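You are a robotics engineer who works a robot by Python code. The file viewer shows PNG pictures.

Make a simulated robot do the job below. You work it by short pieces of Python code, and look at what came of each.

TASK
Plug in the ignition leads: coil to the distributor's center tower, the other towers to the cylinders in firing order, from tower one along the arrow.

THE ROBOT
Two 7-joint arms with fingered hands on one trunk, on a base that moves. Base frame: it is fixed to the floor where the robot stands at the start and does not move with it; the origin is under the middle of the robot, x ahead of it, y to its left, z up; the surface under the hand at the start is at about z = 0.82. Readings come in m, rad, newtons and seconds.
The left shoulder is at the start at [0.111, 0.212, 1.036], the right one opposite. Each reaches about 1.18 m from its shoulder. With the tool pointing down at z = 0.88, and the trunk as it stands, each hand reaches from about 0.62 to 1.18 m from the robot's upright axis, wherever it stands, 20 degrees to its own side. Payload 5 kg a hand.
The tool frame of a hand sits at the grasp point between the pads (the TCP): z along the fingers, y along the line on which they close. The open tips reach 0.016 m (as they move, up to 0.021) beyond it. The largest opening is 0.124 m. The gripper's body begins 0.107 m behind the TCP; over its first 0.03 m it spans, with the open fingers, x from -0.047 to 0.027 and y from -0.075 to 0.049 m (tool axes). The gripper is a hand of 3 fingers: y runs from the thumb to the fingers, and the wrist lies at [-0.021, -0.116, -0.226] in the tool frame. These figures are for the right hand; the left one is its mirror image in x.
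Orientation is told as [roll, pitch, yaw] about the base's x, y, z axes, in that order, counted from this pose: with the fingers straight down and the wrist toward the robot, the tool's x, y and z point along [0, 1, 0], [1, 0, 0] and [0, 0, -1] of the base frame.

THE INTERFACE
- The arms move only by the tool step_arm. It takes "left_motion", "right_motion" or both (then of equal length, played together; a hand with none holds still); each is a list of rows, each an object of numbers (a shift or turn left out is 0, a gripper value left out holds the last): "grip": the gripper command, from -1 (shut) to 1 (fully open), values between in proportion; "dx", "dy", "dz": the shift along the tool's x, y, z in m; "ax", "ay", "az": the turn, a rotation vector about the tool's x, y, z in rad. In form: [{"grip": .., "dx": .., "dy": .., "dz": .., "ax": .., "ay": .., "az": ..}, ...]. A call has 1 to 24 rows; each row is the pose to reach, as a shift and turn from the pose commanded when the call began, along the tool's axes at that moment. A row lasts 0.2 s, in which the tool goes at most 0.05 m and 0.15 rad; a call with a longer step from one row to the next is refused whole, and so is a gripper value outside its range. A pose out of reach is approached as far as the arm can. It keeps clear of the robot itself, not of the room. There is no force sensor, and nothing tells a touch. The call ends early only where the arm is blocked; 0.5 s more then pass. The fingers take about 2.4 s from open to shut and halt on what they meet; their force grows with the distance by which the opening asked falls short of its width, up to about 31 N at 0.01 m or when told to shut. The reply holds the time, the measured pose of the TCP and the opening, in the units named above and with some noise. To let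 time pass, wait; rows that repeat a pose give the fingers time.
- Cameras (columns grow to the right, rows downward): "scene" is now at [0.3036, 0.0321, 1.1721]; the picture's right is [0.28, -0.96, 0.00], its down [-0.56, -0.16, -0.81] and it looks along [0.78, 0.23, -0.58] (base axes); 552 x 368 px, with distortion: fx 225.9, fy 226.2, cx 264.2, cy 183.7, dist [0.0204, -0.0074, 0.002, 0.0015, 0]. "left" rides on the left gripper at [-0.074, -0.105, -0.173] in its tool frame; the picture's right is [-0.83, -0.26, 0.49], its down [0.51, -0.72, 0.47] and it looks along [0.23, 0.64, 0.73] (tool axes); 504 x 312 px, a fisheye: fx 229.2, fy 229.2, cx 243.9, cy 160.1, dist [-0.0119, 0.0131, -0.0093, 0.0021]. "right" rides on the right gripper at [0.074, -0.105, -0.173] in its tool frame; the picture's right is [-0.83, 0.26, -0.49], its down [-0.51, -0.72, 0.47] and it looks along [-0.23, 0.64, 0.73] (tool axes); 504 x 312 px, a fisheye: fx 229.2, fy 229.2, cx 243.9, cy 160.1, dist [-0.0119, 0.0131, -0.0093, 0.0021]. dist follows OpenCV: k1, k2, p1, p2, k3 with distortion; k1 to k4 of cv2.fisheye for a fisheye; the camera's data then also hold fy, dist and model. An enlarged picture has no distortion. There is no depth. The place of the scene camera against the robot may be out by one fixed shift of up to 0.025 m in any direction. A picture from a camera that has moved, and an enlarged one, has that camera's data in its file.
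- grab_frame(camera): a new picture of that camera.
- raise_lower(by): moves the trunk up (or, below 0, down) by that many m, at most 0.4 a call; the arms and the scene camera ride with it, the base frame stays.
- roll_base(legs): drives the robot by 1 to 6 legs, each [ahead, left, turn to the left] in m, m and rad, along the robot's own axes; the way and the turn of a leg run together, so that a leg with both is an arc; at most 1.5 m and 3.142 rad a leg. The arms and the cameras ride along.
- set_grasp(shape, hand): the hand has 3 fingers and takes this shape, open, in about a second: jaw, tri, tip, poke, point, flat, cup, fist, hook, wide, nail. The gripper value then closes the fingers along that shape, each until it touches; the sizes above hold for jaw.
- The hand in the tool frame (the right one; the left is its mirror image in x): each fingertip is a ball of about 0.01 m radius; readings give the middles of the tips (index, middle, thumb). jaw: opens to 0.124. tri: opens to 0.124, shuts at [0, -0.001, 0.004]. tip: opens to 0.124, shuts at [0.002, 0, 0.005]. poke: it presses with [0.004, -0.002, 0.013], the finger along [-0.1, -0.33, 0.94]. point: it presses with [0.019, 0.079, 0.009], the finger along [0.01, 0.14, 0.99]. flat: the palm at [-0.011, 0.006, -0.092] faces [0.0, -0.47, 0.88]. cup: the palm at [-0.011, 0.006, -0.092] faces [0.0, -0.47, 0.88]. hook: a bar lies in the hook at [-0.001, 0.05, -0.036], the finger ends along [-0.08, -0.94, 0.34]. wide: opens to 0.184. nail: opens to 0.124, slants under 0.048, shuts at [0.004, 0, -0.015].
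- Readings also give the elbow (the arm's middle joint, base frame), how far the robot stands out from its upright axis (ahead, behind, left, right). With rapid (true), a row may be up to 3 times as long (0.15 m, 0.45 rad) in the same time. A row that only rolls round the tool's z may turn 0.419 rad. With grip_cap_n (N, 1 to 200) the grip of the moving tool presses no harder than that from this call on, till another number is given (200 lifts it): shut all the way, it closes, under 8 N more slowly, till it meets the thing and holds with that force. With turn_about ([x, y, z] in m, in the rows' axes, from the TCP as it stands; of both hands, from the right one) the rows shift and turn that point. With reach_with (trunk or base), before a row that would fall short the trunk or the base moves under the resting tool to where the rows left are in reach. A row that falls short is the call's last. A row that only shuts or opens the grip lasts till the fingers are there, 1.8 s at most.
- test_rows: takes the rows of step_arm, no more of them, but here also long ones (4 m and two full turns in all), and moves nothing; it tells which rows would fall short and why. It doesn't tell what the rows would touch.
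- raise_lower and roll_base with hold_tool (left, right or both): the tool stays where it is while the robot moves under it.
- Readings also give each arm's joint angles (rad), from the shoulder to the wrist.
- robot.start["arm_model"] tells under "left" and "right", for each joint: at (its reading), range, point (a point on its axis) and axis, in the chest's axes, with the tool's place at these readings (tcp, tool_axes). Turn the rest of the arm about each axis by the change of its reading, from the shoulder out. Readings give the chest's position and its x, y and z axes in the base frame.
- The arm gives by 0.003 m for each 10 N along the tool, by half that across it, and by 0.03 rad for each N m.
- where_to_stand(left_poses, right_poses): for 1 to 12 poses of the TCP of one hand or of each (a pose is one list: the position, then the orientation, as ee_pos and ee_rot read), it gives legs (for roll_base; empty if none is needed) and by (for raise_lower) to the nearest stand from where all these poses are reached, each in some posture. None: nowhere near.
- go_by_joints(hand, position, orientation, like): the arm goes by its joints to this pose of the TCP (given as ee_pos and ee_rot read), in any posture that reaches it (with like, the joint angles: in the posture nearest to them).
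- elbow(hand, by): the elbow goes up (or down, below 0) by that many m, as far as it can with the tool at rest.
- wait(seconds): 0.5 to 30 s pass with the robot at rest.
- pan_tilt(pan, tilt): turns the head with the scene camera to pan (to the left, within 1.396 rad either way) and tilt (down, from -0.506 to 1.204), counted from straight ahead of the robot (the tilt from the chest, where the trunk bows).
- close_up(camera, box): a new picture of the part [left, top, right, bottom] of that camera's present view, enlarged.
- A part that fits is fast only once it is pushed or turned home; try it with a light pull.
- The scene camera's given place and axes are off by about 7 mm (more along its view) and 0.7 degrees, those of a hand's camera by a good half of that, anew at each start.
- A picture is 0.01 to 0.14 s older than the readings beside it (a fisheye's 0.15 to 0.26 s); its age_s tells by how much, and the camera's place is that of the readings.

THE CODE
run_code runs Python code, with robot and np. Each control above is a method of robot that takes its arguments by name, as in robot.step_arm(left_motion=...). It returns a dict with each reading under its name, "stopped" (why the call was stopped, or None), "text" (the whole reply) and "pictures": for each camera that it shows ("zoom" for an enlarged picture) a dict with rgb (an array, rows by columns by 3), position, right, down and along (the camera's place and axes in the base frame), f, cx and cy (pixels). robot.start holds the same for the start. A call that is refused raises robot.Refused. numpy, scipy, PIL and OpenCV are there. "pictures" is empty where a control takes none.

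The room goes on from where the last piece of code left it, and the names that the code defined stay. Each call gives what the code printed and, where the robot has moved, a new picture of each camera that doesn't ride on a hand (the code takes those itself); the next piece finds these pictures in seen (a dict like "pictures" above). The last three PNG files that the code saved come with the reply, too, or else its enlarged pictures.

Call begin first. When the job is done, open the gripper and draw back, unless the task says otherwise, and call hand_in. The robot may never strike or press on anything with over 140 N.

Request:
begin()

```text
The code runs in /workdir/runs/start0.
time: 0.0
left_ee_pos: [0.6111, 0.5934, 1.1472]
left_ee_rot: [0.0, 0.0, -0.001]
left_finger_gap: 0.1237
left_shape: jaw
left_fingertips: [[-0.0091, 0.0702, 0.0038], [0.0154, 0.071, 0.0052], [-0.0006, -0.0712, 0.0023]]
left_joint angles: [1.794, 1.293, -0.171, 1.733, 1.367, -1.916, 0.215]
left_elbow: [0.25, 0.6694, 1.0061]
right_ee_pos: [0.8094, -0.1487, 1.1711]
right_ee_rot: [0.0, 0.0, 0.0]
right_finger_gap: 0.1234
right_shape: jaw
right_fingertips: [[0.0091, 0.0704, 0.0039], [-0.0158, 0.0714, 0.0044], [-0.0001, -0.0718, 0.0019]]
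right_joint angles: [2.257, 0.51, -0.74, 1.62, 0.99, -2.011, 0.744]
right_elbow: [0.5405, -0.4223, 1.0658]
trunk travel left (down, up): [-0.225, 0.338]
robot x, y, heading: [0.0046, 0.0, -0.0]
stands out: [0.905, 0.302, 0.75, 0.52]
chest position: [0.0945, -0.0011, 1.0492]
chest axes: [[0.7808, 0.0, -0.6248], [0.0, 1.0, 0.0], [0.6248, 0.0, 0.7808]]
head pan, tilt: [0.283, 0.62]
at 0 s; pictures: scene
```

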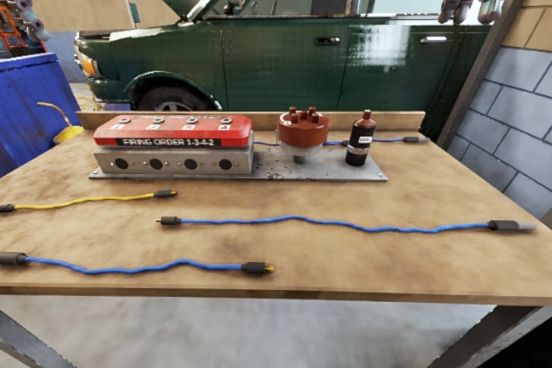

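```python
from PIL import Image
import json, os, time
def save(p, name, scale=1):
    im=Image.fromarray(p['rgb'])
    if scale!=1: im=im.resize((int(im.width*scale),int(im.height*scale)),Image.LANCZOS)
    im.save(name)
print(robot.start.keys())
print(robot.start['arm_model'])
p=robot.start['pictures']['scene']
print({k:v for k,v in p.items() if k!='rgb'})
r=robot.close_up(camera='scene',box=[80,90,260,200]); save(r['pictures']['zoom'],'a.png'); print(r['text'])
r=robot.close_up(camera='scene',box=[260,90,410,190]); save(r['pictures']['zoom'],'b.png')
print({k:v for k,v in r['pictures']['zoom'].items() if k!='rgb'}, r['pictures']['zoom']['rgb'].shape)
save(p,'c.png',2)
```

```text
dict_keys(['stopped', 'text', 'time', 'left_ee_pos', 'left_ee_rot', 'left_finger_gap', 'left_shape', 'left_fingertips', 'left_joint angles', 'left_elbow', 'right_ee_pos', 'right_ee_rot', 'right_finger_gap', 'right_shape', 'right_fingertips', 'right_joint angles', 'right_elbow', 'trunk travel left (down, up)', 'robot x, y, heading', 'stands out', 'chest position', 'chest axes', 'head pan, tilt', 'pictures', 'arm_model'])
{'left': {'at': [1.79472, 1.29364, -0.17139, 1.73241, 1.36589, -1.91672, 0.21502], 'range': [[-1.15192, 2.96706], [-0.40143, 2.56563], [-2.56563, 2.56563], [0.03491, 2.51327], [-2.86234, 2.86234], [-2.00713, 2.00713], [-3.00197, 3.00197]], 'point': [[0.02, 0.1279, 0.0], [0.02, 0.2117, 0.0], [0.0583, 0.3498, 0.0087], [0.1455, 0.6702, 0.0649], [0.1404, 0.6756, 0.2105], [0.11, 0.6153, 0.5031], [0.1633, 0.6153, 0.4895]], 'axis': [[0.0, -1.0, 0.0], [-0.2221, 0.0, 0.975], [-0.2668, -0.9618, -0.0608], [0.962, -0.2696, 0.0441], [0.101, 0.2008, -0.9744], [-0.0529, -0.977, -0.2068], [-0.9689, 0.0, 0.2476]], 'slides': [False, False, False, False, False, False, False], 'tcp': [0.3413, 0.594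, 0.3994], 'tool_axes': [[0.0001, 1.0, 0.0001], [0.7808, -0.0001, 0.6248], [0.6248, 0.0, -0.7808]]}, 'right': {'at': [2.25706, 0.50929, -0.74002, 1.62019, 0.98943, -2.0101, 0.74264], 'range': [[-1.15192, 2.96706], [-0.40143, 2.56563], [-2.56563, 2.56563], [0.03491, 2.51327], [-2.86234, 2.86234], [-2.00713, 2.00713], [-3.00197, 3.00197]], 'point': [[0.02, -0.128, 0.0], [0.02, -0.2117, 0.0], [0.1169, -0.2817, 0.0794], [0.3355, -0.4239, 0.2926], [0.3245, -0.3538, 0.42], [0.2504, -0.17, 0.6457], [0.3037, -0.17, 0.632]], 'axis': [[0.0, -1.0, 0.0], [0.6336, 0.0, -0.7736], [0.6755, -0.4876, 0.5532], [-0.7058, -0.6448, 0.2935], [-0.2467, 0.612, 0.7514], [0.1674, -0.7368, 0.6551], [0.9688, -0.0002, -0.2477]], 'slides': [False, False, False, False, False, False, False], 'tcp': [0.4817, -0.1487, 0.5419], 'tool_axes': [[0.0002, 1.0, 0.0001], [0.7809, -0.0002, 0.6247], [0.6247, 0.0, -0.7809]]}}
{'position': array([0.3036, 0.0321, 1.1721]), 'right': array([ 0.2798, -0.9601,  0.    ]), 'down': array([-0.558 , -0.1626, -0.8138]), 'along': array([ 0.7813,  0.2277, -0.5812]), 'f': 225.9, 'cx': 264.2, 'cy': 183.7, 'fy': 226.2, 'dist': array([ 0.0204, -0.0074,  0.002 ,  0.0015,  0.    ]), 'model': 'radial', 'age_s': 0.104}
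3.09 times; it has an f, cx and cy of its own
{'position': array([0.3036, 0.0321, 1.1721]), 'right': array([ 0.2798, -0.9601,  0.    ]), 'down': array([-0.558 , -0.1626, -0.8138]), 'along': array([ 0.7813,  0.2277, -0.5812]), 'f': 839.0, 'cx': 15.7, 'cy': 348.0, 'age_s': 0.104} (372, 552, 3)
at 0 s; pictures: a.png, b.png, c.png
```

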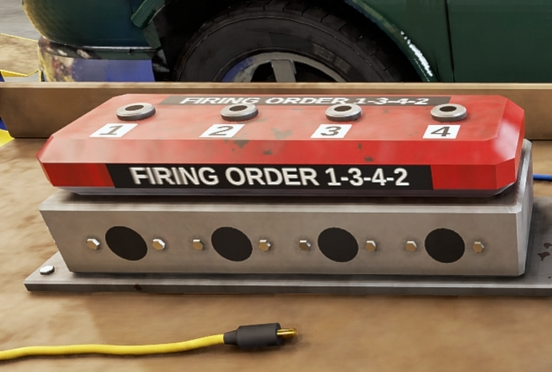

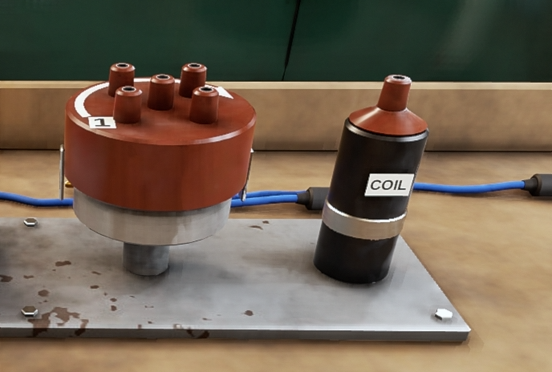

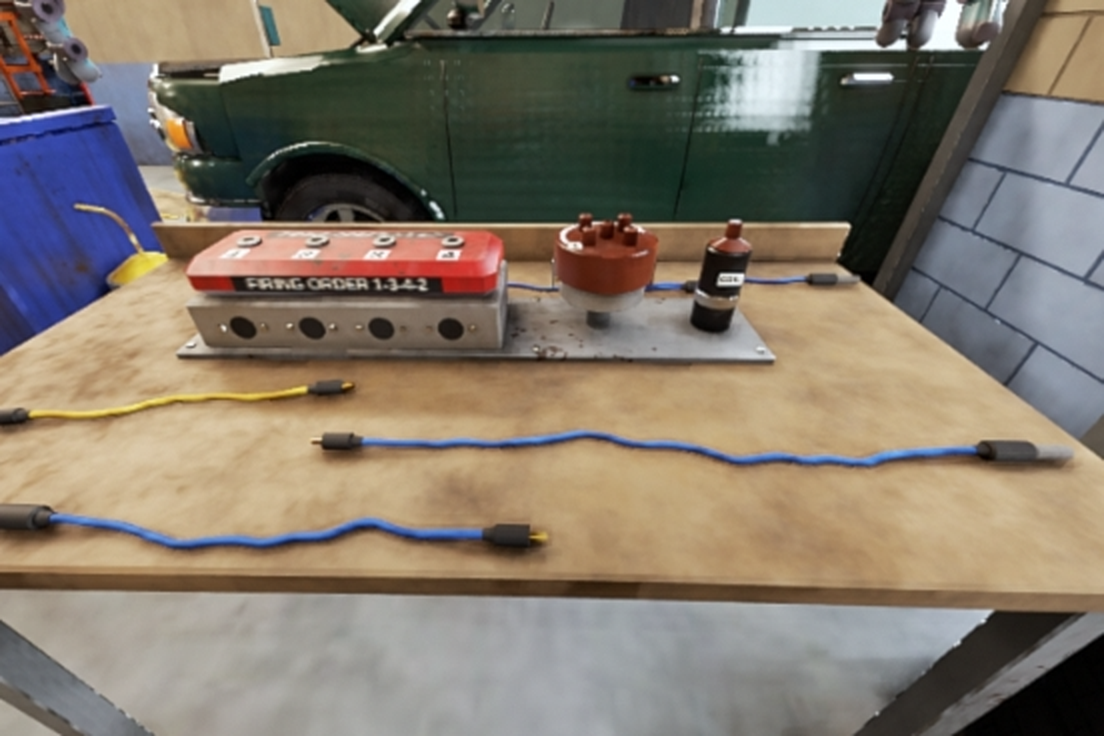

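```python
import cv2
from scipy.spatial.transform import Rotation as Rot
def grab(cam):
    return robot.grab_frame(camera=cam)['pictures'][cam]
pl=grab('left'); pr=grab('right')
save(pl,'a.png',2); save(pr,'b.png',2)
print({k:v for k,v in pl.items() if k!='rgb'})
r=robot.pan_tilt(pan=0.65,tilt=0.62)
print(r['text']); print(r['pictures'].keys())
```

```text
{'position': array([0.5075, 0.5202, 1.3205]), 'right': array([-0.2634, -0.8295, -0.4925]), 'down': array([-0.7204,  0.5087, -0.4715]), 'along': array([ 0.6416,  0.2306, -0.7316]), 'f': 229.2, 'cx': 243.9, 'cy': 160.1, 'fy': 229.2, 'dist': array([-0.0119,  0.0131, -0.0093,  0.0021]), 'model': 'fisheye', 'age_s': 0.243}
time: 1.2
left_ee_pos: [0.6111, 0.5934, 1.1472]
left_ee_rot: [0.0, 0.0, -0.001]
left_finger_gap: 0.1237
left_shape: jaw
left_fingertips: [[-0.0091, 0.0702, 0.0038], [0.0154, 0.071, 0.0052], [-0.0006, -0.0712, 0.0023]]
left_joint angles: [1.794, 1.293, -0.171, 1.733, 1.367, -1.916, 0.215]
left_elbow: [0.25, 0.6694, 1.0061]
right_ee_pos: [0.8094, -0.1487, 1.1711]
right_ee_rot: [0.0, 0.0, 0.0]
right_finger_gap: 0.1235
right_shape: jaw
right_fingertips: [[0.0091, 0.0704, 0.0039], [-0.0158, 0.0714, 0.0044], [-0.0001, -0.0718, 0.0019]]
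right_joint angles: [2.257, 0.51, -0.74, 1.62, 0.99, -2.011, 0.744]
right_elbow: [0.5405, -0.4223, 1.0658]
trunk travel left (down, up): [-0.225, 0.338]
robot x, y, heading: [0.0046, 0.0, -0.0]
stands out: [0.905, 0.302, 0.75, 0.52]
chest position: [0.0945, -0.0011, 1.0492]
chest axes: [[0.7808, 0.0, -0.6248], [0.0, 1.0, 0.0], [0.6248, 0.0, 0.7808]]
head pan, tilt: [0.646, 0.62]
dict_keys([])
at 1 s; pictures: scene, a.png, b.png
```

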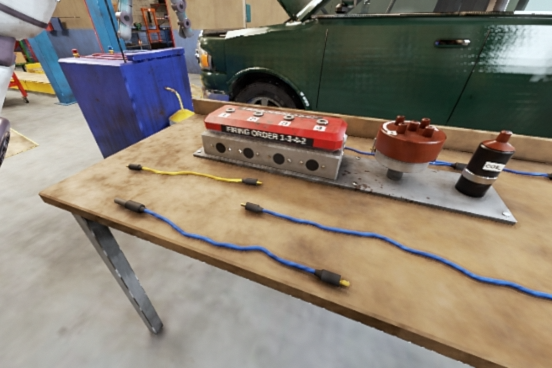

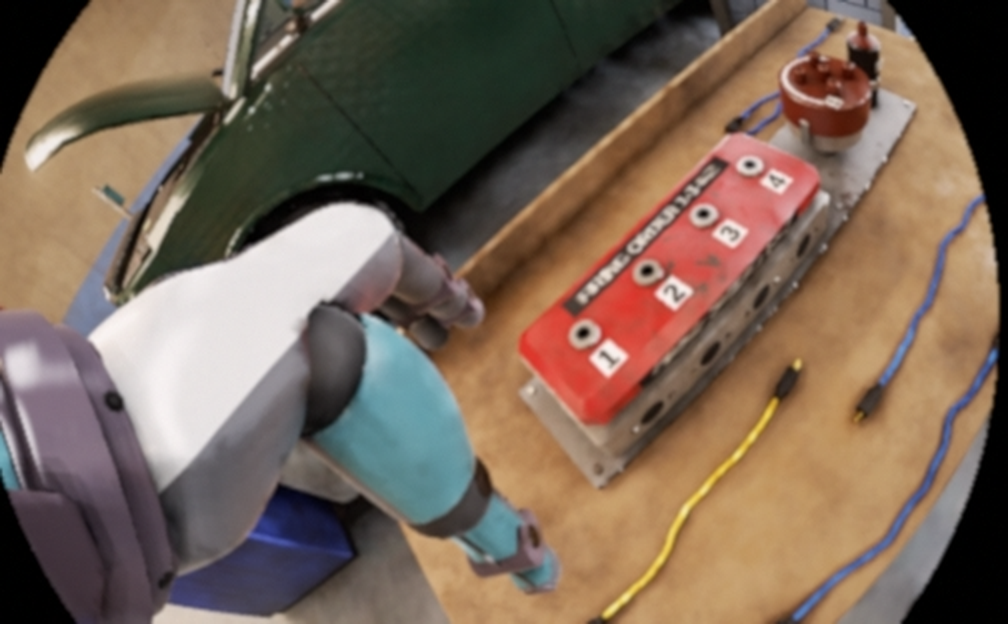

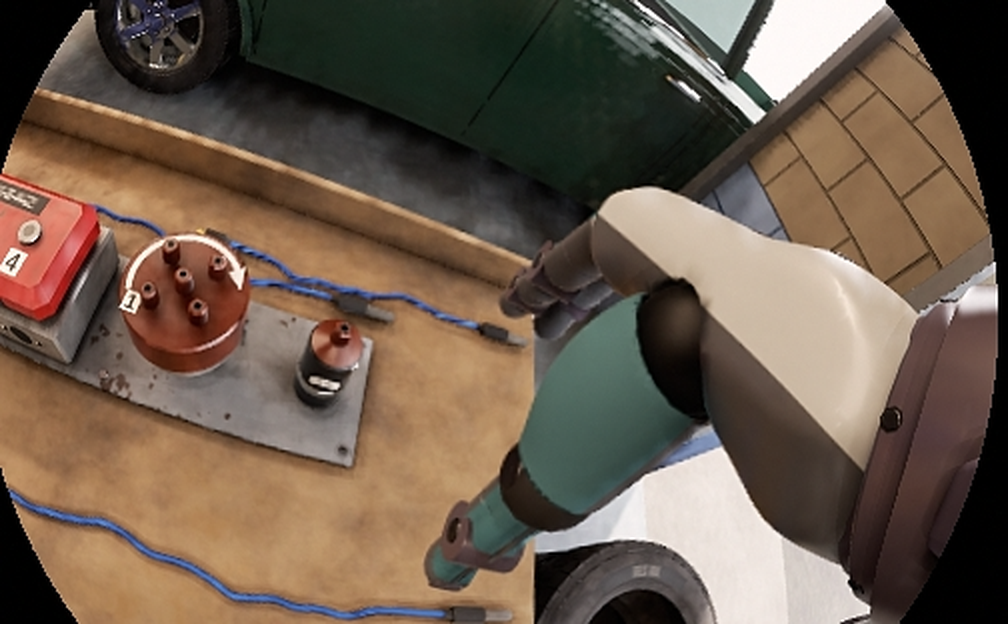

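```python
R0=np.array([[0,1,0],[1,0,0],[0,0,-1]],float).T
def rpy2R(rpy): return Rot.from_euler('xyz',rpy).as_matrix()@R0
def R2rpy(R): return Rot.from_matrix(R@R0.T).as_euler('xyz')
def camR(p):
    M=np.array([p['right'],p['down'],p['along']],float).T
    u,s,vt=np.linalg.svd(M); return u@vt
def ray(p,u,v):
    f=p['f']; fy=p.get('fy',f)
    K=np.array([[f,0,p['cx']],[0,fy,p['cy']],[0,0,1]],float)
    m=p.get('model')
    if m=='fisheye':
        xd=(u-p['cx'])/f; yd=(v-p['cy'])/fy; td=np.hypot(xd,yd); k=p['dist']; t=td
        for i in range(20):
            t=td/(1+k[0]*t**2+k[1]*t**4+k[2]*t**6+k[3]*t**8)
        d=np.array([np.sin(t)*xd/max(td,1e-9),np.sin(t)*yd/max(td,1e-9),np.cos(t)])
    elif m=='radial':
        x=cv2.undistortPoints(np.array([[[u,v]]],float),K,np.array(p['dist']))[0,0]
        d=np.array([x[0],x[1],1])
    else:
        d=np.array([(u-p['cx'])/f,(v-p['cy'])/fy,1])
    d=camR(p)@d
    return np.array(p['position'],float), d/np.linalg.norm(d)
def proj(p,X):
    X=np.atleast_2d(np.array(X,float)); c=(X-p['position'])@camR(p)
    f=p['f']; fy=p.get('fy',f); m=p.get('model')
    if m=='fisheye':
        r=np.hypot(c[:,0],c[:,1]); t=np.arctan2(r,c[:,2]); k=p['dist']
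        td=t*(1+k[0]*t**2+k[1]*t**4+k[2]*t**6+k[3]*t**8)
        x=c[:,0]/np.maximum(r,1e-9)*td; y=c[:,1]/np.maximum(r,1e-9)*td
    elif m=='radial':
        x=c[:,0]/c[:,2]; y=c[:,1]/c[:,2]; k1,k2,p1,p2,k3=p['dist']; r2=x*x+y*y
        s=1+k1*r2+k2*r2**2+k3*r2**3
        x,y=x*s+2*p1*x*y+p2*(r2+2*x*x), y*s+p1*(r2+2*y*y)+2*p2*x*y
    else:
        x=c[:,0]/c[:,2]; y=c[:,1]/c[:,2]
    o=np.stack([f*x+p['cx'],fy*y+p['cy']],1)
    return o[0] if len(o)==1 else o
def onz(p,u,v,z):
    o,d=ray(p,u,v); return o+d*(z-o[2])/d[2]
def tri(obs):
    A=np.zeros((3,3)); b=np.zeros(3); rs=[ray(*o) for o in obs]
    for o,d in rs:
        M=np.eye(3)-np.outer(d,d); A+=M; b+=M@o
    X=np.linalg.solve(A,b)
    return X,[float(np.linalg.norm(np.cross(X-o,d))) for o,d in rs]
np.set_printoptions(precision=4,suppress=True,linewidth=150)
p0=robot.start['pictures']['scene']; p1=seen['scene']
for n,(u,v) in dict(bl_long_pin=(170,220),bl_long_boot=(505,226),bl_long_tip=(535,227),bl2_pin=(257,267),bl2_boot=(12,258),y1=(165,193),y2=(5,208),plateFL=(89,179),plateFR=(387,182),edge=(276,298),edge2=(50,288),back=(412,140)).items():
    print(n,onz(p0,u,v,0.826))
print('coil',tri([(p0,367.5,111),(pr,172,163),(pl,431,13)]))
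print('center',tri([(p0,303.5,111),(pr,91.5,137.5)]))
print('c1',tri([(p0,124,119.5),(pl,292,166.5)]))
print('c4',tri([(p0,226,120),(pl,375,82),(pr,14.5,115.5)]))
print('blue pin',tri([(p0,170,220),(pl,435,201)]))
print('y pin',tri([(p0,165,193),(pl,393.5,190)]))
print('boot',tri([(p0,505,226),(pr,233,307)]))
```

```text
bl_long_pin [0.5839 0.3247 0.826 ]
bl_long_boot [ 0.7654 -0.3506  0.826 ]
bl_long_tip [ 0.7797 -0.408   0.826 ]
bl2_pin [0.5271 0.1103 0.826 ]
bl2_boot [0.4236 0.5396 0.826 ]
y1 [0.6619 0.3938 0.826 ]
y2 [0.5144 0.7093 0.826 ]
plateFL [0.6585 0.6288 0.826 ]
plateFR [ 0.8678 -0.1419  0.826 ]
edge [0.4841 0.0659 0.826 ]
edge2 [0.4004 0.4163 0.826 ]
back [ 1.1756 -0.2637  0.826 ]
coil (array([ 0.931 , -0.0582,  0.974 ]), [0.012497123612832006, 0.00454066164187798, 0.013077898625976147])
center (array([0.8807, 0.0922, 0.9868]), [0.005247690631306623, 0.0052476906313065836])
c1 (array([0.7514, 0.5464, 0.9627]), [0.005689763924210718, 0.005689763924210655])
c4 (array([0.8312, 0.2898, 0.9544]), [0.008807827124794616, 0.006868954617252101, 0.005481138066632068])
blue pin (array([0.5703, 0.3165, 0.8368]), [0.004507884181880532, 0.004507884181880582])
y pin (array([0.6447, 0.3822, 0.8375]), [0.0045575107546134384, 0.004557510754613309])
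boot (array([ 0.7432, -0.331 ,  0.8425]), [0.0010649293308840906, 0.0010649293308842027])
at 1 s; pictures: none, as the robot has not moved
```

```python
S=dict(robot.start); 
def upd(r):
    for k,v in r.items():
        if k not in('pictures','text'): S[k]=v
    if r.get('stopped'): print('STOPPED:',r['stopped'])
    return r
upd(r)
def pose(h): return np.array(S[h+'_ee_pos'],float), rpy2R(S[h+'_ee_rot'])
def zoom(cam,box):
    return robot.close_up(camera=cam,box=[int(round(b)) for b in box])['pictures']['zoom']
z1=zoom('right',[50,105,140,185]); save(z1,'a.png',1.5)
z2=zoom('right',[40,90,280,190]); save(z2,'b.png',2)
z3=zoom('left',[340,0,470,100]); save(z3,'c.png',1.5)
print(z1['rgb'].shape,{k:v for k,v in z1.items() if k!='rgb'})
```

```text
(504, 504, 3) {'position': array([ 0.7053, -0.0746,  1.343 ]), 'right': array([ 0.2591, -0.8303,  0.4934]), 'down': array([-0.7224, -0.5057, -0.4717]), 'along': array([ 0.6411, -0.2342, -0.7308]), 'f': 737.0, 'cx': 864.1, 'cy': 320.3, 'age_s': 0.233}
at 1 s; pictures: a.png, b.png, c.png
```

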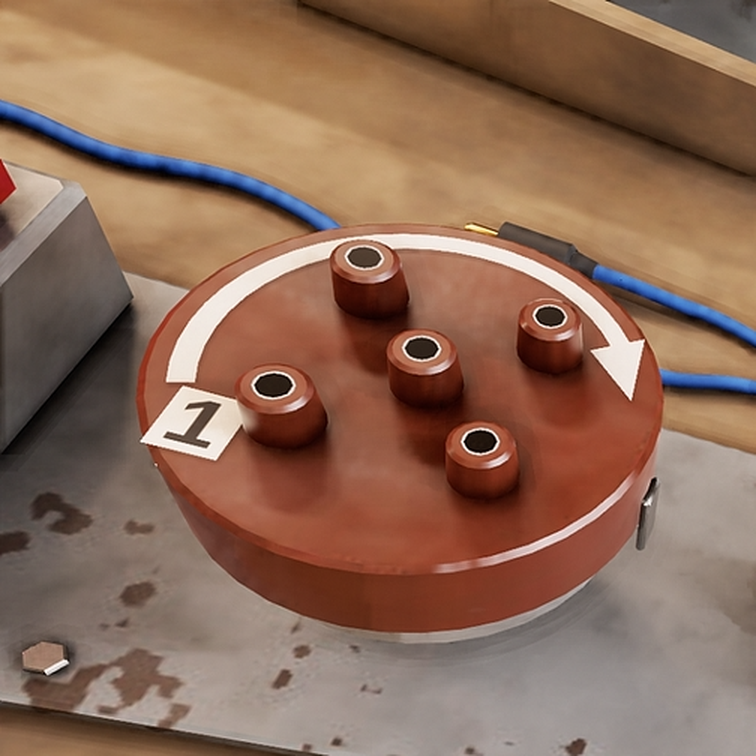

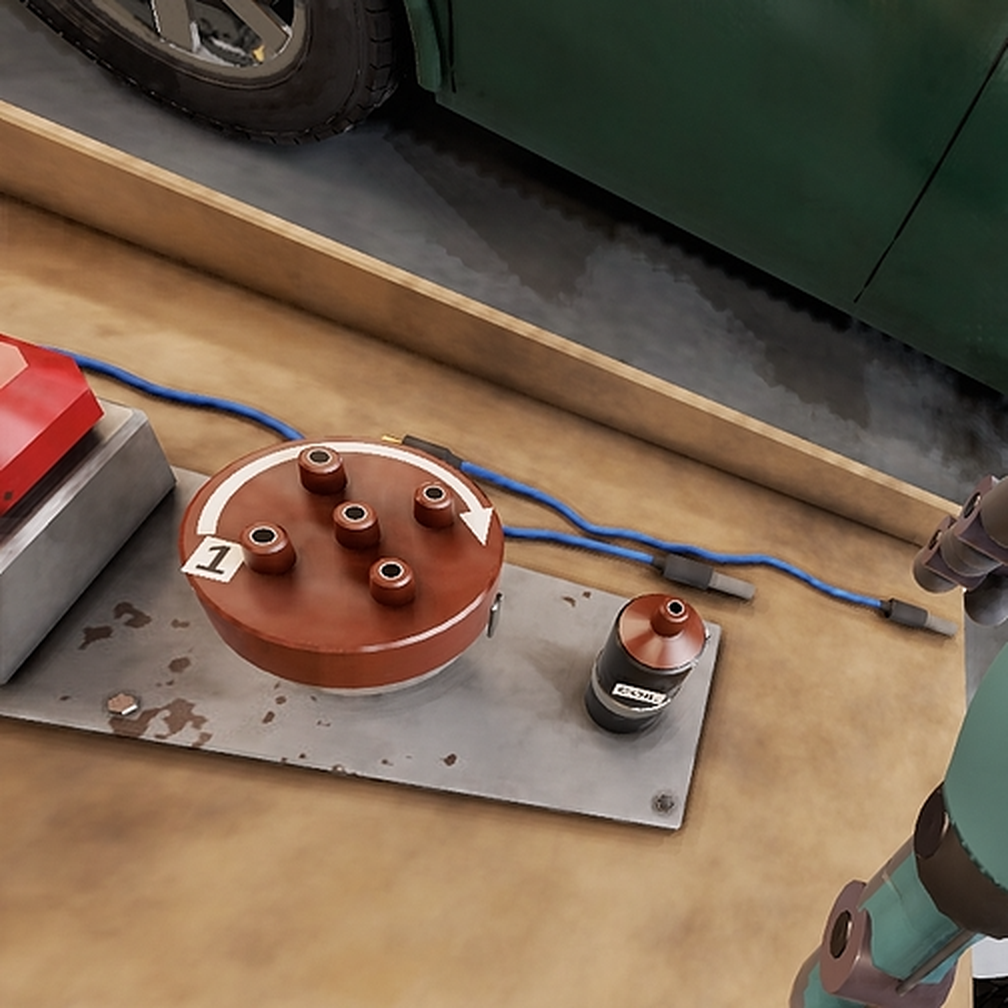

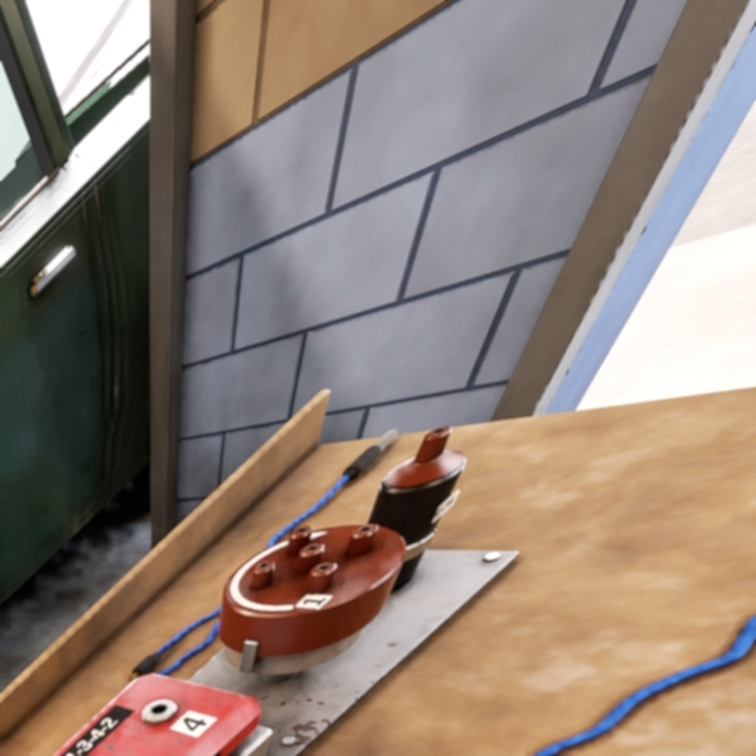

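```python
upd(robot.pan_tilt(pan=-0.7,tilt=0.55)); pa=grab('scene'); save(pa,'a.png',1.5)
upd(robot.pan_tilt(pan=1.3,tilt=0.7)); pb=grab('scene'); save(pb,'b.png',1.5)
upd(robot.pan_tilt(pan=-1.39,tilt=0.8)); pc=grab('scene'); save(pc,'c.png',1.5)
upd(robot.pan_tilt(pan=0.28,tilt=0.62))
for p in (pa,pb,pc): print(p['position'],p['along'])
```

```text
[ 0.2838 -0.0759  1.1803] [ 0.653  -0.5481 -0.5226]
[0.2228 0.1063 1.163 ] [ 0.2039  0.7366 -0.6449]
[ 0.2123 -0.1022  1.1526] [ 0.127  -0.6867 -0.7157]
at 10 s; pictures: scene, a.png, b.png, c.png
```

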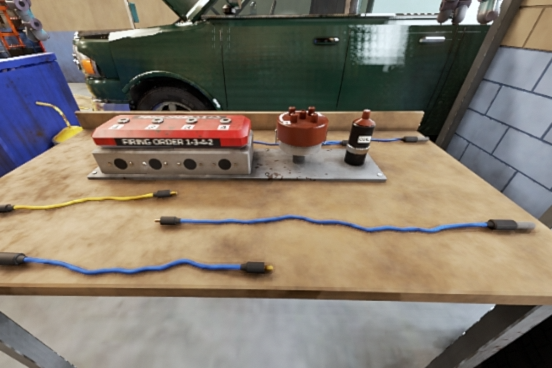

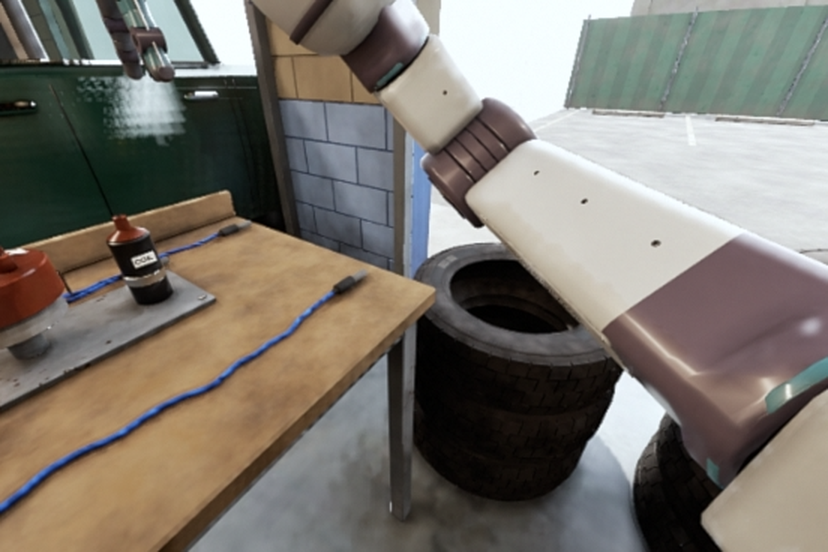

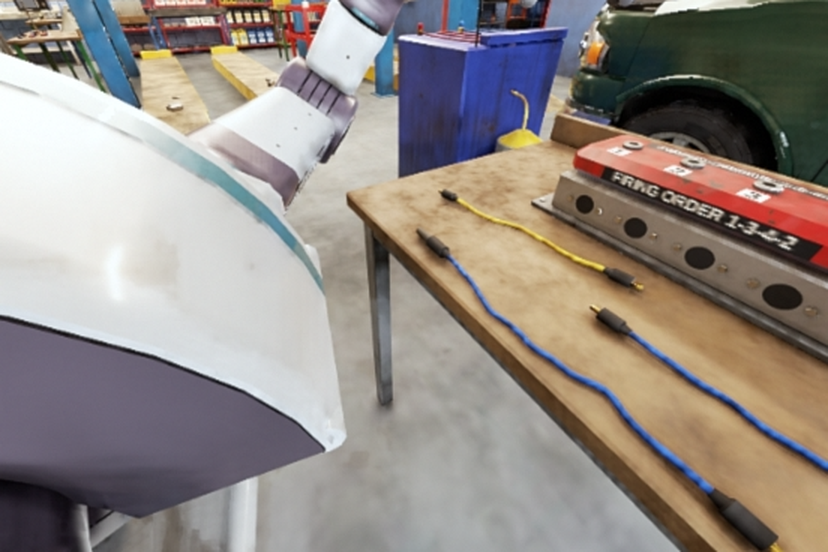

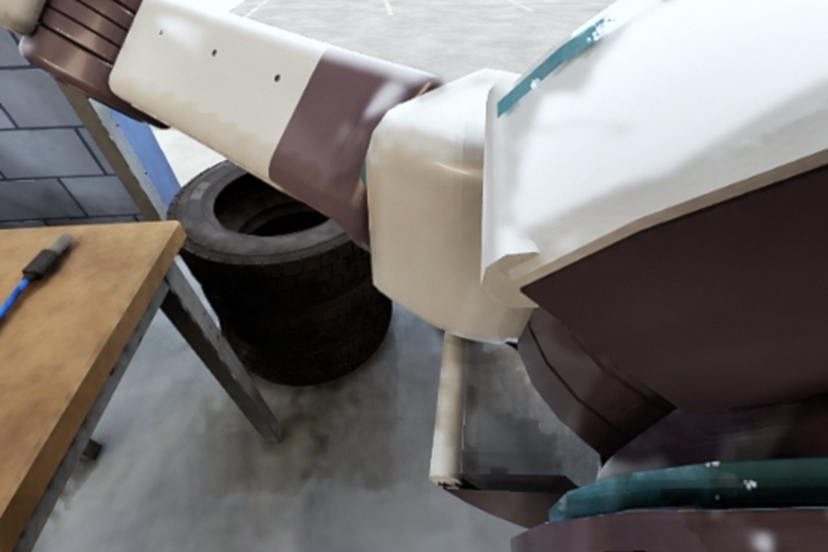

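```python
AM=robot.start['arm_model']
def chest(): 
    M=np.array(S['chest axes'],float).T; u,s,vt=np.linalg.svd(M)
    return np.array(S['chest position'],float), u@vt
def fk(h,q,ch=None,full=False):
    m=AM[h]; R=np.eye(3); t=np.zeros(3); pts=[]; axs=[]
    for i in range(7):
        a=np.array(m['axis'][i]); a=a/np.linalg.norm(a); p=np.array(m['point'][i])
        pts.append(R@p+t); axs.append(R@a)
        Ri=Rot.from_rotvec(a*(q[i]-m['at'][i])).as_matrix()
        t=R@(p-Ri@p)+t; R=R@Ri
    cp,cR=ch or chest()
    P=cp+cR@(R@np.array(m['tcp'])+t); T=cR@R@np.array(m['tool_axes']).T
    if full: return P,T,np.array(pts)@cR.T+cp,np.array(axs)@cR.T
    return P,T
for h in('left','right'):
    P,T,pts,axs=fk(h,S[h+'_joint angles'],full=True); print(P,R2rpy(T),S[h+'_ee_pos']); print(pts)
def ik(h,P,R,q0,ch=None,it=100,w=0.0):
    q=np.array(q0,float); rg=np.array(AM[h]['range']); lo,hi=rg[:,0]+0.03,rg[:,1]-0.03
    for k in range(it):
        p,T,pts,axs=fk(h,q,ch,True)
        e=np.r_[P-p,0.3*Rot.from_matrix(R@T.T).as_rotvec()]
        if np.linalg.norm(e)<2e-4: break
        J=np.vstack([np.cross(axs,p-pts).T,0.3*axs.T])
        for _ in range(3):
            dq=J.T@np.linalg.solve(J@J.T+1e-3*np.eye(6),e)
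            bad=((q<=lo)&(dq<0))|((q>=hi)&(dq>0))
            if not bad.any(): break
            J[:,bad]=0
        dq*=min(1,0.3/max(1e-9,abs(dq).max()))
        q=np.clip(q+dq,lo,hi)
    return q,np.linalg.norm(e)
def relrow(P0,Rr0,P,R):
    d=Rr0.T@(P-P0); a=Rot.from_matrix(Rr0.T@R).as_rotvec()
    return dict(dx=float(d[0]),dy=float(d[1]),dz=float(d[2]),ax=float(a[0]),ay=float(a[1]),az=float(a[2]))
def interp(P0,Ra,P1,Rb,s):
    return P0+(P1-P0)*s, Ra@Rot.from_rotvec(Rot.from_matrix(Ra.T@Rb).as_rotvec()*s).as_matrix()
def nsteps(P0,Ra,P1,Rb,step,astep):
    return max(1,int(np.ceil(max(np.linalg.norm(P1-P0)/step,Rot.from_matrix(Ra.T@Rb).magnitude()/astep))))
def play(paths,grip=None,verbose=True,**kw):
    # paths: {hand:[(P,R),...]} absolute poses, same length
    n=len(next(iter(paths.values()))); i=0
    while i<n:
        args={}
        for h,pa_ in paths.items():
            P0,Ra=pose(h); rows=[relrow(P0,Ra,P,R) for P,R in pa_[i:i+24]]
            if grip is not None:
                for r_ in rows: r_['grip']=float(grip[h] if isinstance(grip,dict) else grip)
            args[h+'_motion']=rows
        r=upd(robot.step_arm(**args,**kw)); i+=24
        bad=False
        for h,pa_ in paths.items():
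            P,R=pose(h); Pt,Rt=pa_[min(i,n)-1]
            e=np.linalg.norm(P-Pt); ea=Rot.from_matrix(R.T@Rt).magnitude()
            if verbose and (i>=n or e>0.006 or ea>0.04): print(h,'at',P,R2rpy(R),'err',(P-Pt)*1000,'mm %.3f'%ea,'gap',S[h+'_finger_gap'])
            if e>0.01 or ea>0.06: bad=True
        if r.get('stopped') or bad:
            print('!! short:',r['text'][:300]); return r
    return r
def path(h,wps,step=0.035,astep=0.11,start=None):
    P0,Ra=start or pose(h); out=[]
    for P,R in wps:
        P=np.array(P,float) if P is not None else P0; R=Ra if R is None else R
        n=nsteps(P0,Ra,P,R,step,astep)
        out+=[interp(P0,Ra,P,R,(k+1)/n) for k in range(n)]
        P0,Ra=P,R
    return out
def move(h,P=None,R=None,grip=None,step=0.035,astep=0.11,**kw):
    return play({h:path(h,[(P,R)],step,astep)},grip=grip,**kw)
def test(h,wps):
    P0,Ra=pose(h); rows=[relrow(P0,Ra,np.array(P,float),R) for P,R in wps]
    r=robot.test_rows(**{h+'_motion':rows}); return r['text']
print(test('right',[([0.8,0.0,1.15],rpy2R([0,0,0.28]))]))
```

```text
[0.6108 0.5922 1.1476] [-0.0006 -0.0003 -0.002 ] [0.6111, 0.5934, 1.1472]
[[0.1101 0.1268 1.0367]
 [0.1101 0.2106 1.0367]
 [0.1455 0.3487 1.0195]
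 [0.2489 0.669  1.0087]
 [0.3359 0.6743 1.1256]
 [0.495  0.6139 1.373 ]
 [0.5281 0.6138 1.3291]]
[ 0.809  -0.1504  1.1712] [-0.0006  0.0013 -0.0005] [0.8094, -0.1487, 1.1711]
[[ 0.1101 -0.1291  1.0367]
 [ 0.1101 -0.2128  1.0367]
 [ 0.2353 -0.2829  1.0381]
 [ 0.5391 -0.4253  1.068 ]
 [ 0.6102 -0.3553  1.1744]
 [ 0.6936 -0.1716  1.3969]
 [ 0.7266 -0.1716  1.3528]]
every row is in reach
right fingertips at the last pose, as now bent (base frame): [[0.866, 0.028, 1.145], [0.874, 0.004, 1.144], [0.731, -0.02, 1.147]]
at 10 s; pictures: scene
```

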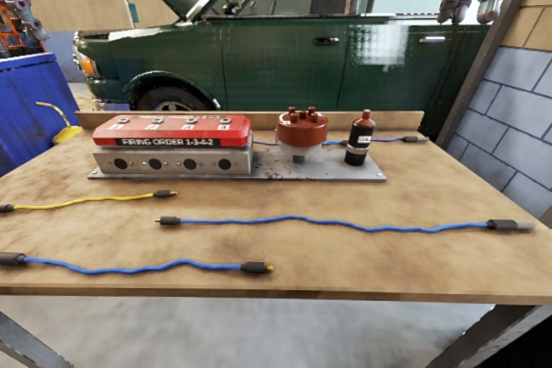

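```python
print(test('right',[([0.92,0.08,1.16],rpy2R([0,0,0.28]))]))
r=move('right',[0.92,0.08,1.16],rpy2R([0,0,0.28]))
print(S['right_joint angles'],S['chest position'])
robot.wait(seconds=0.5)
pr2=grab('right'); save(pr2,'a.png',2)
```

```text
every row is in reach
right fingertips at the last pose, as now bent (base frame): [[0.986, 0.108, 1.155], [0.994, 0.084, 1.154], [0.851, 0.06, 1.157]]
right at [0.9212 0.0835 1.1591] [-0.002  0.011  0.279] err [ 1.2  3.5 -0.9] mm 0.011 gap 0.1236
[2.468, 0.159, -1.079, 1.084, 1.133, -1.613, 0.562] [0.096, 0.0007, 1.0429]
at 13 s; pictures: scene, a.png
```

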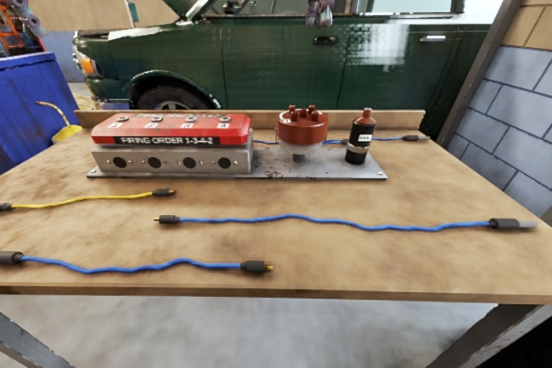

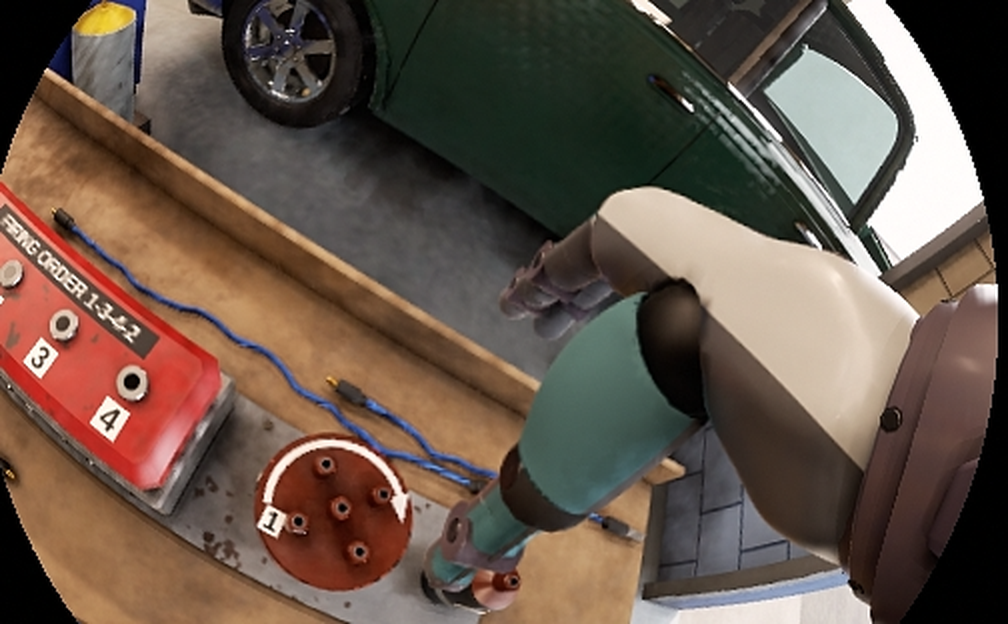

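```python
F={}
a_={'T1':(271,385),'T3':(363,257),'T4':(549,317),'T2':(481,442),'TC':(421,348)}
b_={'T1':(298,520),'T3':(325,464),'T4':(384,495),'T2':(360,552),'TC':(343,507)}
for k in a_:
    F[k],e=tri([(z1,a_[k][0]/1.5,a_[k][1]/1.5),(pr2,b_[k][0]/2-.25,b_[k][1]/2-.25)]); print(k,F[k],e)
F['CO'],e=tri([(z2,676/2,607/2),(pr2,514/2,580/2)]); print(F['CO'],e)
F['C4'],e=tri([(pr,14.3,115.5),(pr2,66,191.5),(pl,375,82)]); print(F['C4'],e)
F['C3'],e=tri([(pr2,32,162),(pl,352,107)]); print(F['C3'],e)
F['C2'],e=tri([(pr2,5,136),(pl,324,135.5)]); print(F['C2'],e)
F['C1']=F['C2']+(F['C2']-F['C4'])/2
def zoomat(cam,X,half=42,p=None):
    p=p or grab(cam); u,v=proj(p,X); H,W=p['rgb'].shape[:2]
    hw=half; hh=half if cam!='scene' else half*2/3
    u=np.clip(u,hw,W-hw); v=np.clip(v,hh,H-hh)
    return zoom(cam,[u-hw,v-hh,u+hw,v+hh])
za=zoomat('right',F['TC']); zb=zoomat('right',F['C4']); zc=zoomat('right',F['CO'],30)
def sheet(ims,name,cols=3,scale=1):
    ims=[i['rgb'] if isinstance(i,dict) else i for i in ims]
    h=max(i.shape[0] for i in ims); w=max(i.shape[1] for i in ims); rows=(len(ims)+cols-1)//cols
    o=np.zeros((h*rows,w*min(cols,len(ims)),3),np.uint8)
    for k,i in enumerate(ims): o[k//cols*h:k//cols*h+i.shape[0],k%cols*w:k%cols*w+i.shape[1]]=i
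    save({'rgb':o},name,scale)
sheet([za,zb,zc],'a.png')
for z in(za,zb,zc): print(z['f'],z['cx'],z['cy'],z['along'])
```

```text
T1 [0.8514 0.1101 0.9781] [0.0012336632243633951, 0.0012336632243634747]
T3 [0.9004 0.123  0.9785] [0.0018618174321999136, 0.001861817432199825]
T4 [0.9133 0.0724 0.9798] [0.0012015882665136434, 0.001201588266513253]
T2 [0.8641 0.0592 0.9797] [0.001322293062527314, 0.0013222930625275391]
TC [0.8831 0.0911 0.9788] [0.0009644571270534689, 0.0009644571270535711]
[ 0.9252 -0.0649  0.9793] [0.0007556752072706593, 0.0007556752072708149]
[0.8311 0.2892 0.9459] [0.0028875584311627797, 0.0025893634093942294, 0.0009615124853905029]
[0.806  0.3765 0.9452] [0.000610596542918349, 0.0006105965429183624]
[0.7809 0.4641 0.9475] [0.0014025380732512922, 0.00140253807325135]
971.1 622.3 -220.6 [ 0.6782 -0.0485 -0.7333]
589.1 902.7 127.7 [ 0.6782 -0.0485 -0.7333]
1357.4 157.7 -577.0 [ 0.6782 -0.0485 -0.7333]
at 13 s; pictures: a.png
```

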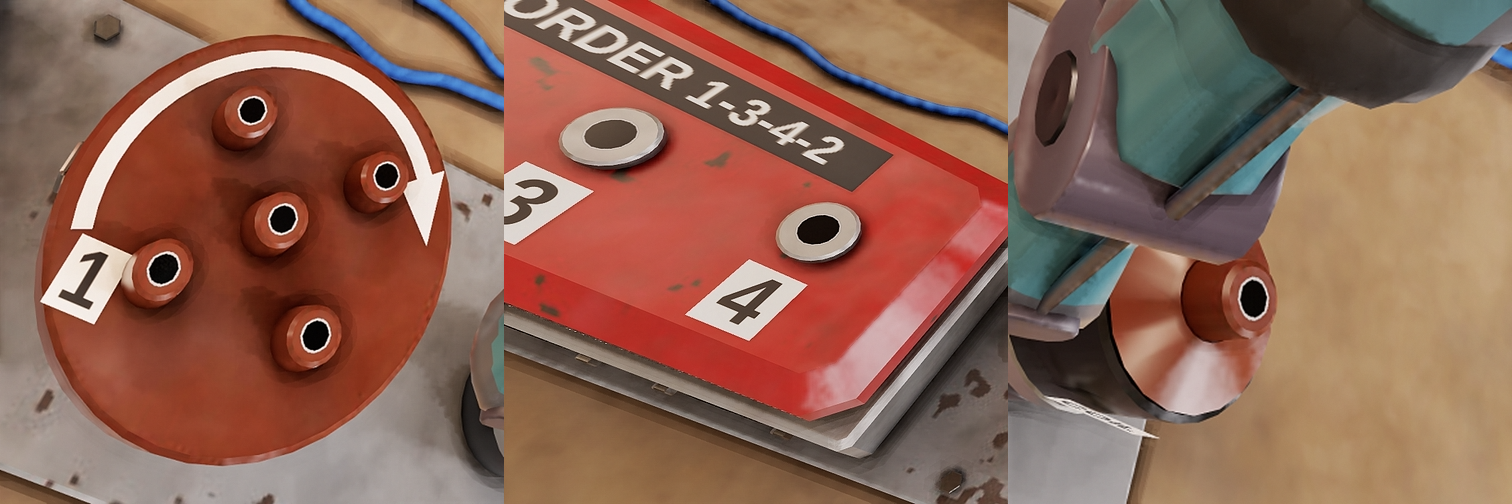

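```python
def rect(p,C,half=0.02,res=0.0002,ex=(0,-1,0),ey=(-1,0,0)):
    n=int(round(half/res)); g=np.arange(-n,n+1)*res
    gx,gy=np.meshgrid(g,g); X=np.array(C)+gx[...,None]*np.array(ex,float)+gy[...,None]*np.array(ey,float)
    uv=proj(p,X.reshape(-1,3)).reshape(2*n+1,2*n+1,2).astype(np.float32)
    return cv2.remap(p['rgb'],uv[...,0],uv[...,1],cv2.INTER_CUBIC,borderMode=cv2.BORDER_CONSTANT,borderValue=(128,128,128)),X
def detect(p,C,kind,half=0.02,srch=None):
    res=0.0002; im,X=rect(p,C,half,res); g=im.astype(np.float32)
    g=g.max(2) if kind=='T' else g.mean(2)
    r1=(0.0042 if kind=='T' else 0.0065)/res; r2=r1*(1.5 if kind=='T' else 1.6)
    n=int(r2)+1; yy,xx=np.mgrid[-n:n+1,-n:n+1]; rr=np.hypot(xx,yy)
    t=np.clip(rr-r1+0.5,0,1).astype(np.float32); m=(rr<=r2).astype(np.float32)
    sc=cv2.matchTemplate(g,t,cv2.TM_CCOEFF_NORMED,mask=m); sc[~np.isfinite(sc)]=0
    j,i=np.unravel_index(sc.argmax(),sc.shape); s=sc[j,i]; j+=n; i+=n
    yy,xx=np.mgrid[:g.shape[0],:g.shape[1]]
    ci,cj=float(i),float(j)
    for _ in range(3):
        rr=np.hypot(xx-ci,yy-cj); dk=np.median(g[rr<r1*0.5]); br=np.percentile(g[(rr>r1*1.1)&(rr<r1*1.35)],30)
        w=np.clip(((dk+br)/2-g)/(0.3*(br-dk)+1e-6)+0.5,0,1)*(rr<r1*1.3)
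        ci,cj=(w*xx).sum()/max(w.sum(),1e-6),(w*yy).sum()/max(w.sum(),1e-6)
    rad=np.sqrt(w.sum()/np.pi)*res
    n0=(g.shape[0]-1)/2; P=np.array(C)+(ci-n0)*res*np.array([0,-1,0])+(cj-n0)*res*np.array([-1,0,0])
    vis=im.copy(); cv2.circle(vis,(int(ci*16),int(cj*16)),int(r1*1.3*16),(0,255,0),1,cv2.LINE_AA,4)
    return proj(p,P),float(s),rad,vis,P
OBS=[]; VIEWS=[]
def observe(cam,names=None,half=0.02,show=None,thr=0.7):
    p=grab(cam); out=[]; vid=len(VIEWS); VIEWS.append((cam,p,dict(S)))
    groups=[['T1','T2','T3','T4','TC'],['CO'],['C1'],['C2'],['C3'],['C4']]
    for gr in groups:
        gr=[k for k in gr if names is None or k in names]
        if not gr: continue
        C=np.mean([F[k] for k in gr],0); d=C-p['position']; dist=np.linalg.norm(d)
        ang=np.arccos(d@p['along']/dist); u,v=proj(p,C); H,W=p['rgb'].shape[:2]
        if ang>0.95 or not(10<u<W-10 and 10<v<H-10): continue
        hf=max(28 if cam!='scene' else 42,(0.065 if len(gr)>1 else 0.03)/dist*230)
        z=zoomat(cam,C,hf,p)
        for k in gr:
            uv,s,rad,vis,P=detect(z,F[k],'C' if k[0]=='C' and k!='CO' else 'T',half)
            ok=s>thr
            cv2.putText(vis,'%s v%d %.2f %.1f'%(k,vid,s,rad*1000),(2,14),0,0.5,(0,255,0) if ok else (255,0,255),1)
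            if show is not None: show.append(vis)
            if ok:
                OBS.append(dict(cam=cam,v=vid,k=k,pos=np.array(z['position']),R=camR(z),d=camR(z).T@ray(z,*uv)[1],s=s,rad=rad,P=P))
    return p
show=[]
observe('right',show=show); observe('left',show=show); observe('scene',show=show,half=0.025)
sheet(show,'a.png',cols=7)
```

```text
at 13 s; pictures: a.png
```

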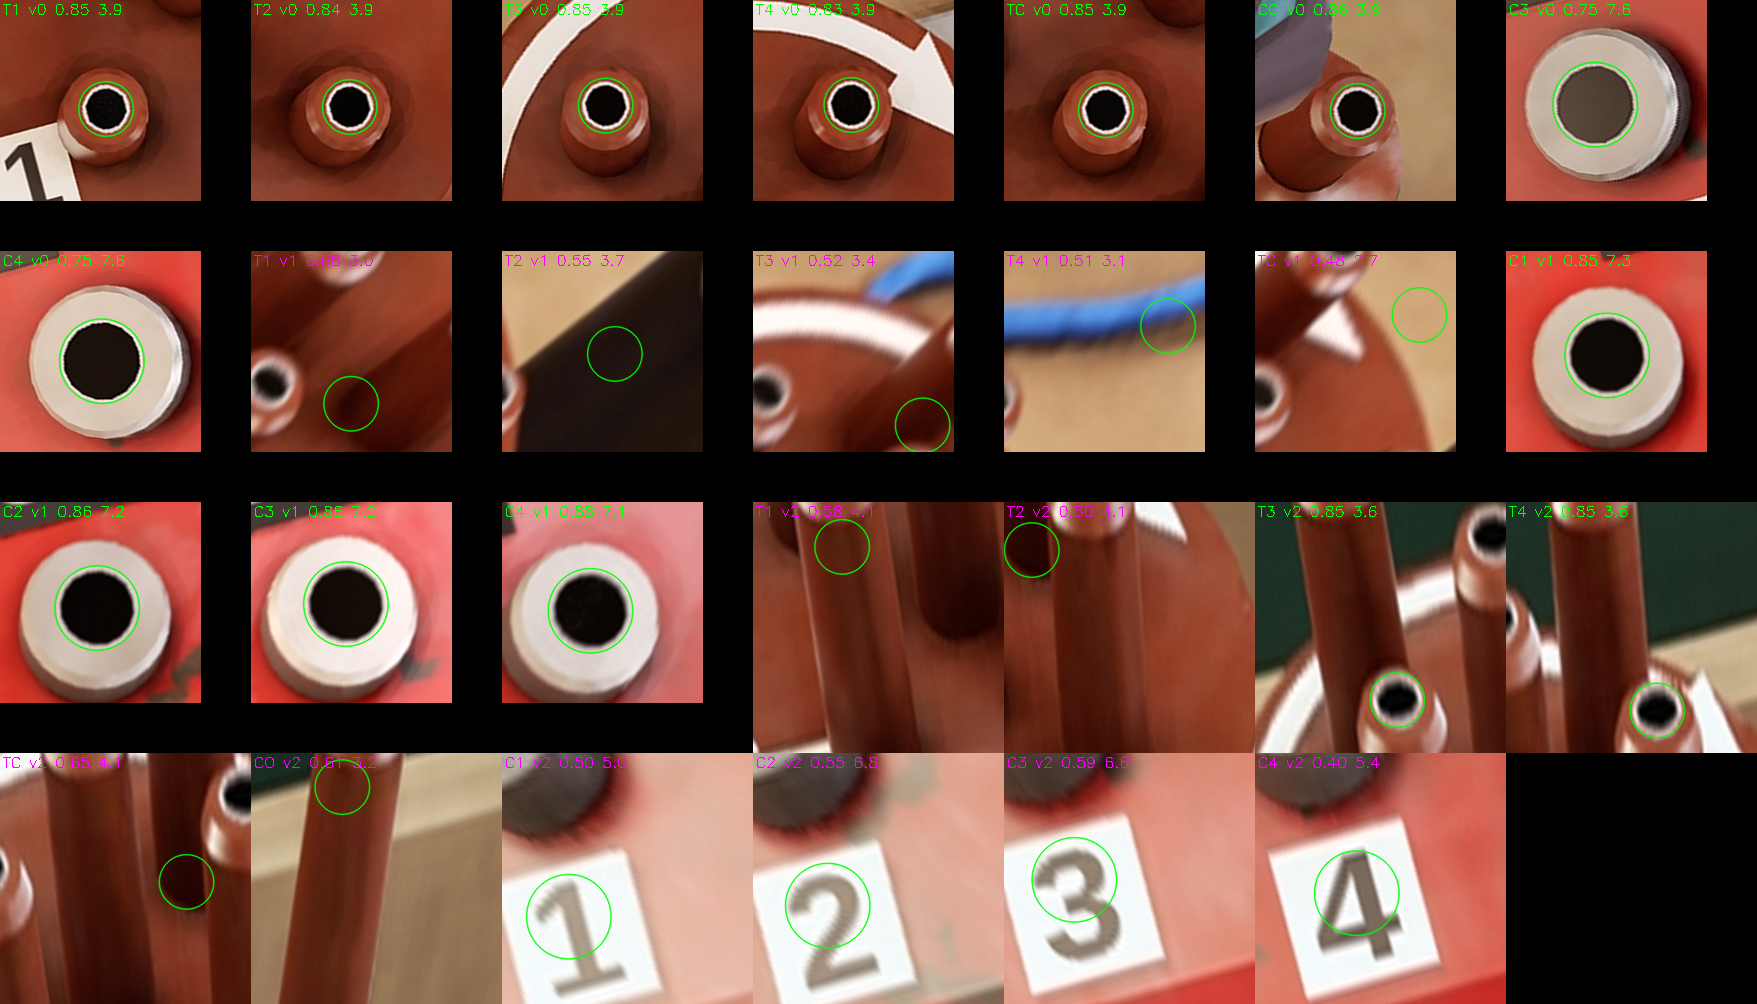

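```python
OBS=[o for o in OBS if o['cam']!='scene']
def camtool(h):
    s=1 if h=='right' else -1
    pos=np.array([0.074*s,-0.105,-0.173])
    M=np.array([[-0.83,0.26*s,-0.49*s],[-0.51*s,-0.72,0.47],[-0.23*s,0.64,0.73]]).T
    u,_,vt=np.linalg.svd(M); return pos,u@vt
def viewpose(h,X,rpy,dist,ax=-0.4,ay=0.0):
    s=1 if h=='right' else -1
    R=rpy2R(rpy); cp,cR=camtool(h); d=np.array([np.tan(ax*s),np.tan(ay),1]); d/=np.linalg.norm(d)
    cam=np.array(X)-R@cR@d*dist
    return cam-R@cp,R
cands=[(F['TC'],[0,0,0],0.36,-0.45,0.3),(F['TC'],[0,0.0,0.7],0.36,-0.4,0.3),(F['TC'],[0.6,0,0.2],0.33,-0.45,0.3),(F['TC'],[0.9,-0.1,-0.5],0.32,-0.45,0.4),(F['TC'],[0.0,-0.3,-0.5],0.33,-0.45,0.4),(F['C4'],[0,0,0.4],0.38,-0.4,0.3),(F['C3'],[0.5,0,0.2],0.38,-0.4,0.4),(F['TC'],[-0.4,-0.2,0.5],0.36,-0.5,0.3)]
RP=[]
for c in cands:
    P,R=viewpose('right',*c); q,e=ik('right',P,R,S['right_joint angles']); _,_,pts,_=fk('right',q,full=True)
    print(P,c[1],'e %.4f'%e,q.round(2),'elbow',pts[3].round(2),'wrist',pts[6].round(2)); RP.append((P,R))
```

```text
[0.897  0.0131 1.154 ] [0, 0, 0] e 0.0000 [ 2.46  0.29 -1.11  1.28  1.07 -1.74  0.85] elbow [ 0.57 -0.32  1.14] wrist [ 0.81 -0.01  1.34]
[0.9285 0.048  1.152 ] [0, 0.0, 0.7] e 0.0002 [ 2.42  0.21 -0.99  1.03  1.32 -1.54  0.09] elbow [ 0.58 -0.28  1.13] wrist [ 0.88 -0.02  1.33]
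[ 0.9334 -0.0484  1.0556] [0.6, 0, 0.2] e 0.0000 [ 2.08  0.5  -0.81  1.35  1.35 -1.35  0.71] elbow [ 0.54 -0.42  0.98] wrist [ 0.88 -0.18  1.19]
[ 0.8503 -0.0614  1.023 ] [0.9, -0.1, -0.5] e 0.0000 [ 1.87  0.72 -0.85  2.03  0.67 -1.31  1.83] elbow [ 0.47 -0.51  0.91] wrist [ 0.7  -0.15  1.11]
[0.8534 0.0371 1.1374] [0.0, -0.3, -0.5] e 0.0001 [ 2.53  0.25 -1.33  1.52  0.83 -1.98  1.46] elbow [ 0.56 -0.3   1.17] wrist [0.73 0.08 1.29]
[0.8565 0.2331 1.1384] [0, 0, 0.4] e 0.0000 [ 2.46 -0.01 -1.1   1.11  1.13 -1.59  0.65] elbow [ 0.58 -0.17  1.15] wrist [0.79 0.18 1.32]
[0.8633 0.2523 1.0988] [0.5, 0, 0.2] e 0.0002 [ 2.25  0.09 -0.97  1.29  1.11 -1.4   1.06] elbow [ 0.59 -0.22  1.05] wrist [0.8  0.13 1.25]
[0.8751 0.0665 1.1782] [-0.4, -0.2, 0.5] e 0.0000 [ 2.5   0.29 -1.18  1.47  0.96 -1.57  0.48] elbow [ 0.56 -0.31  1.16] wrist [0.75 0.06 1.33]
at 13 s; pictures: none, as the robot has not moved
```

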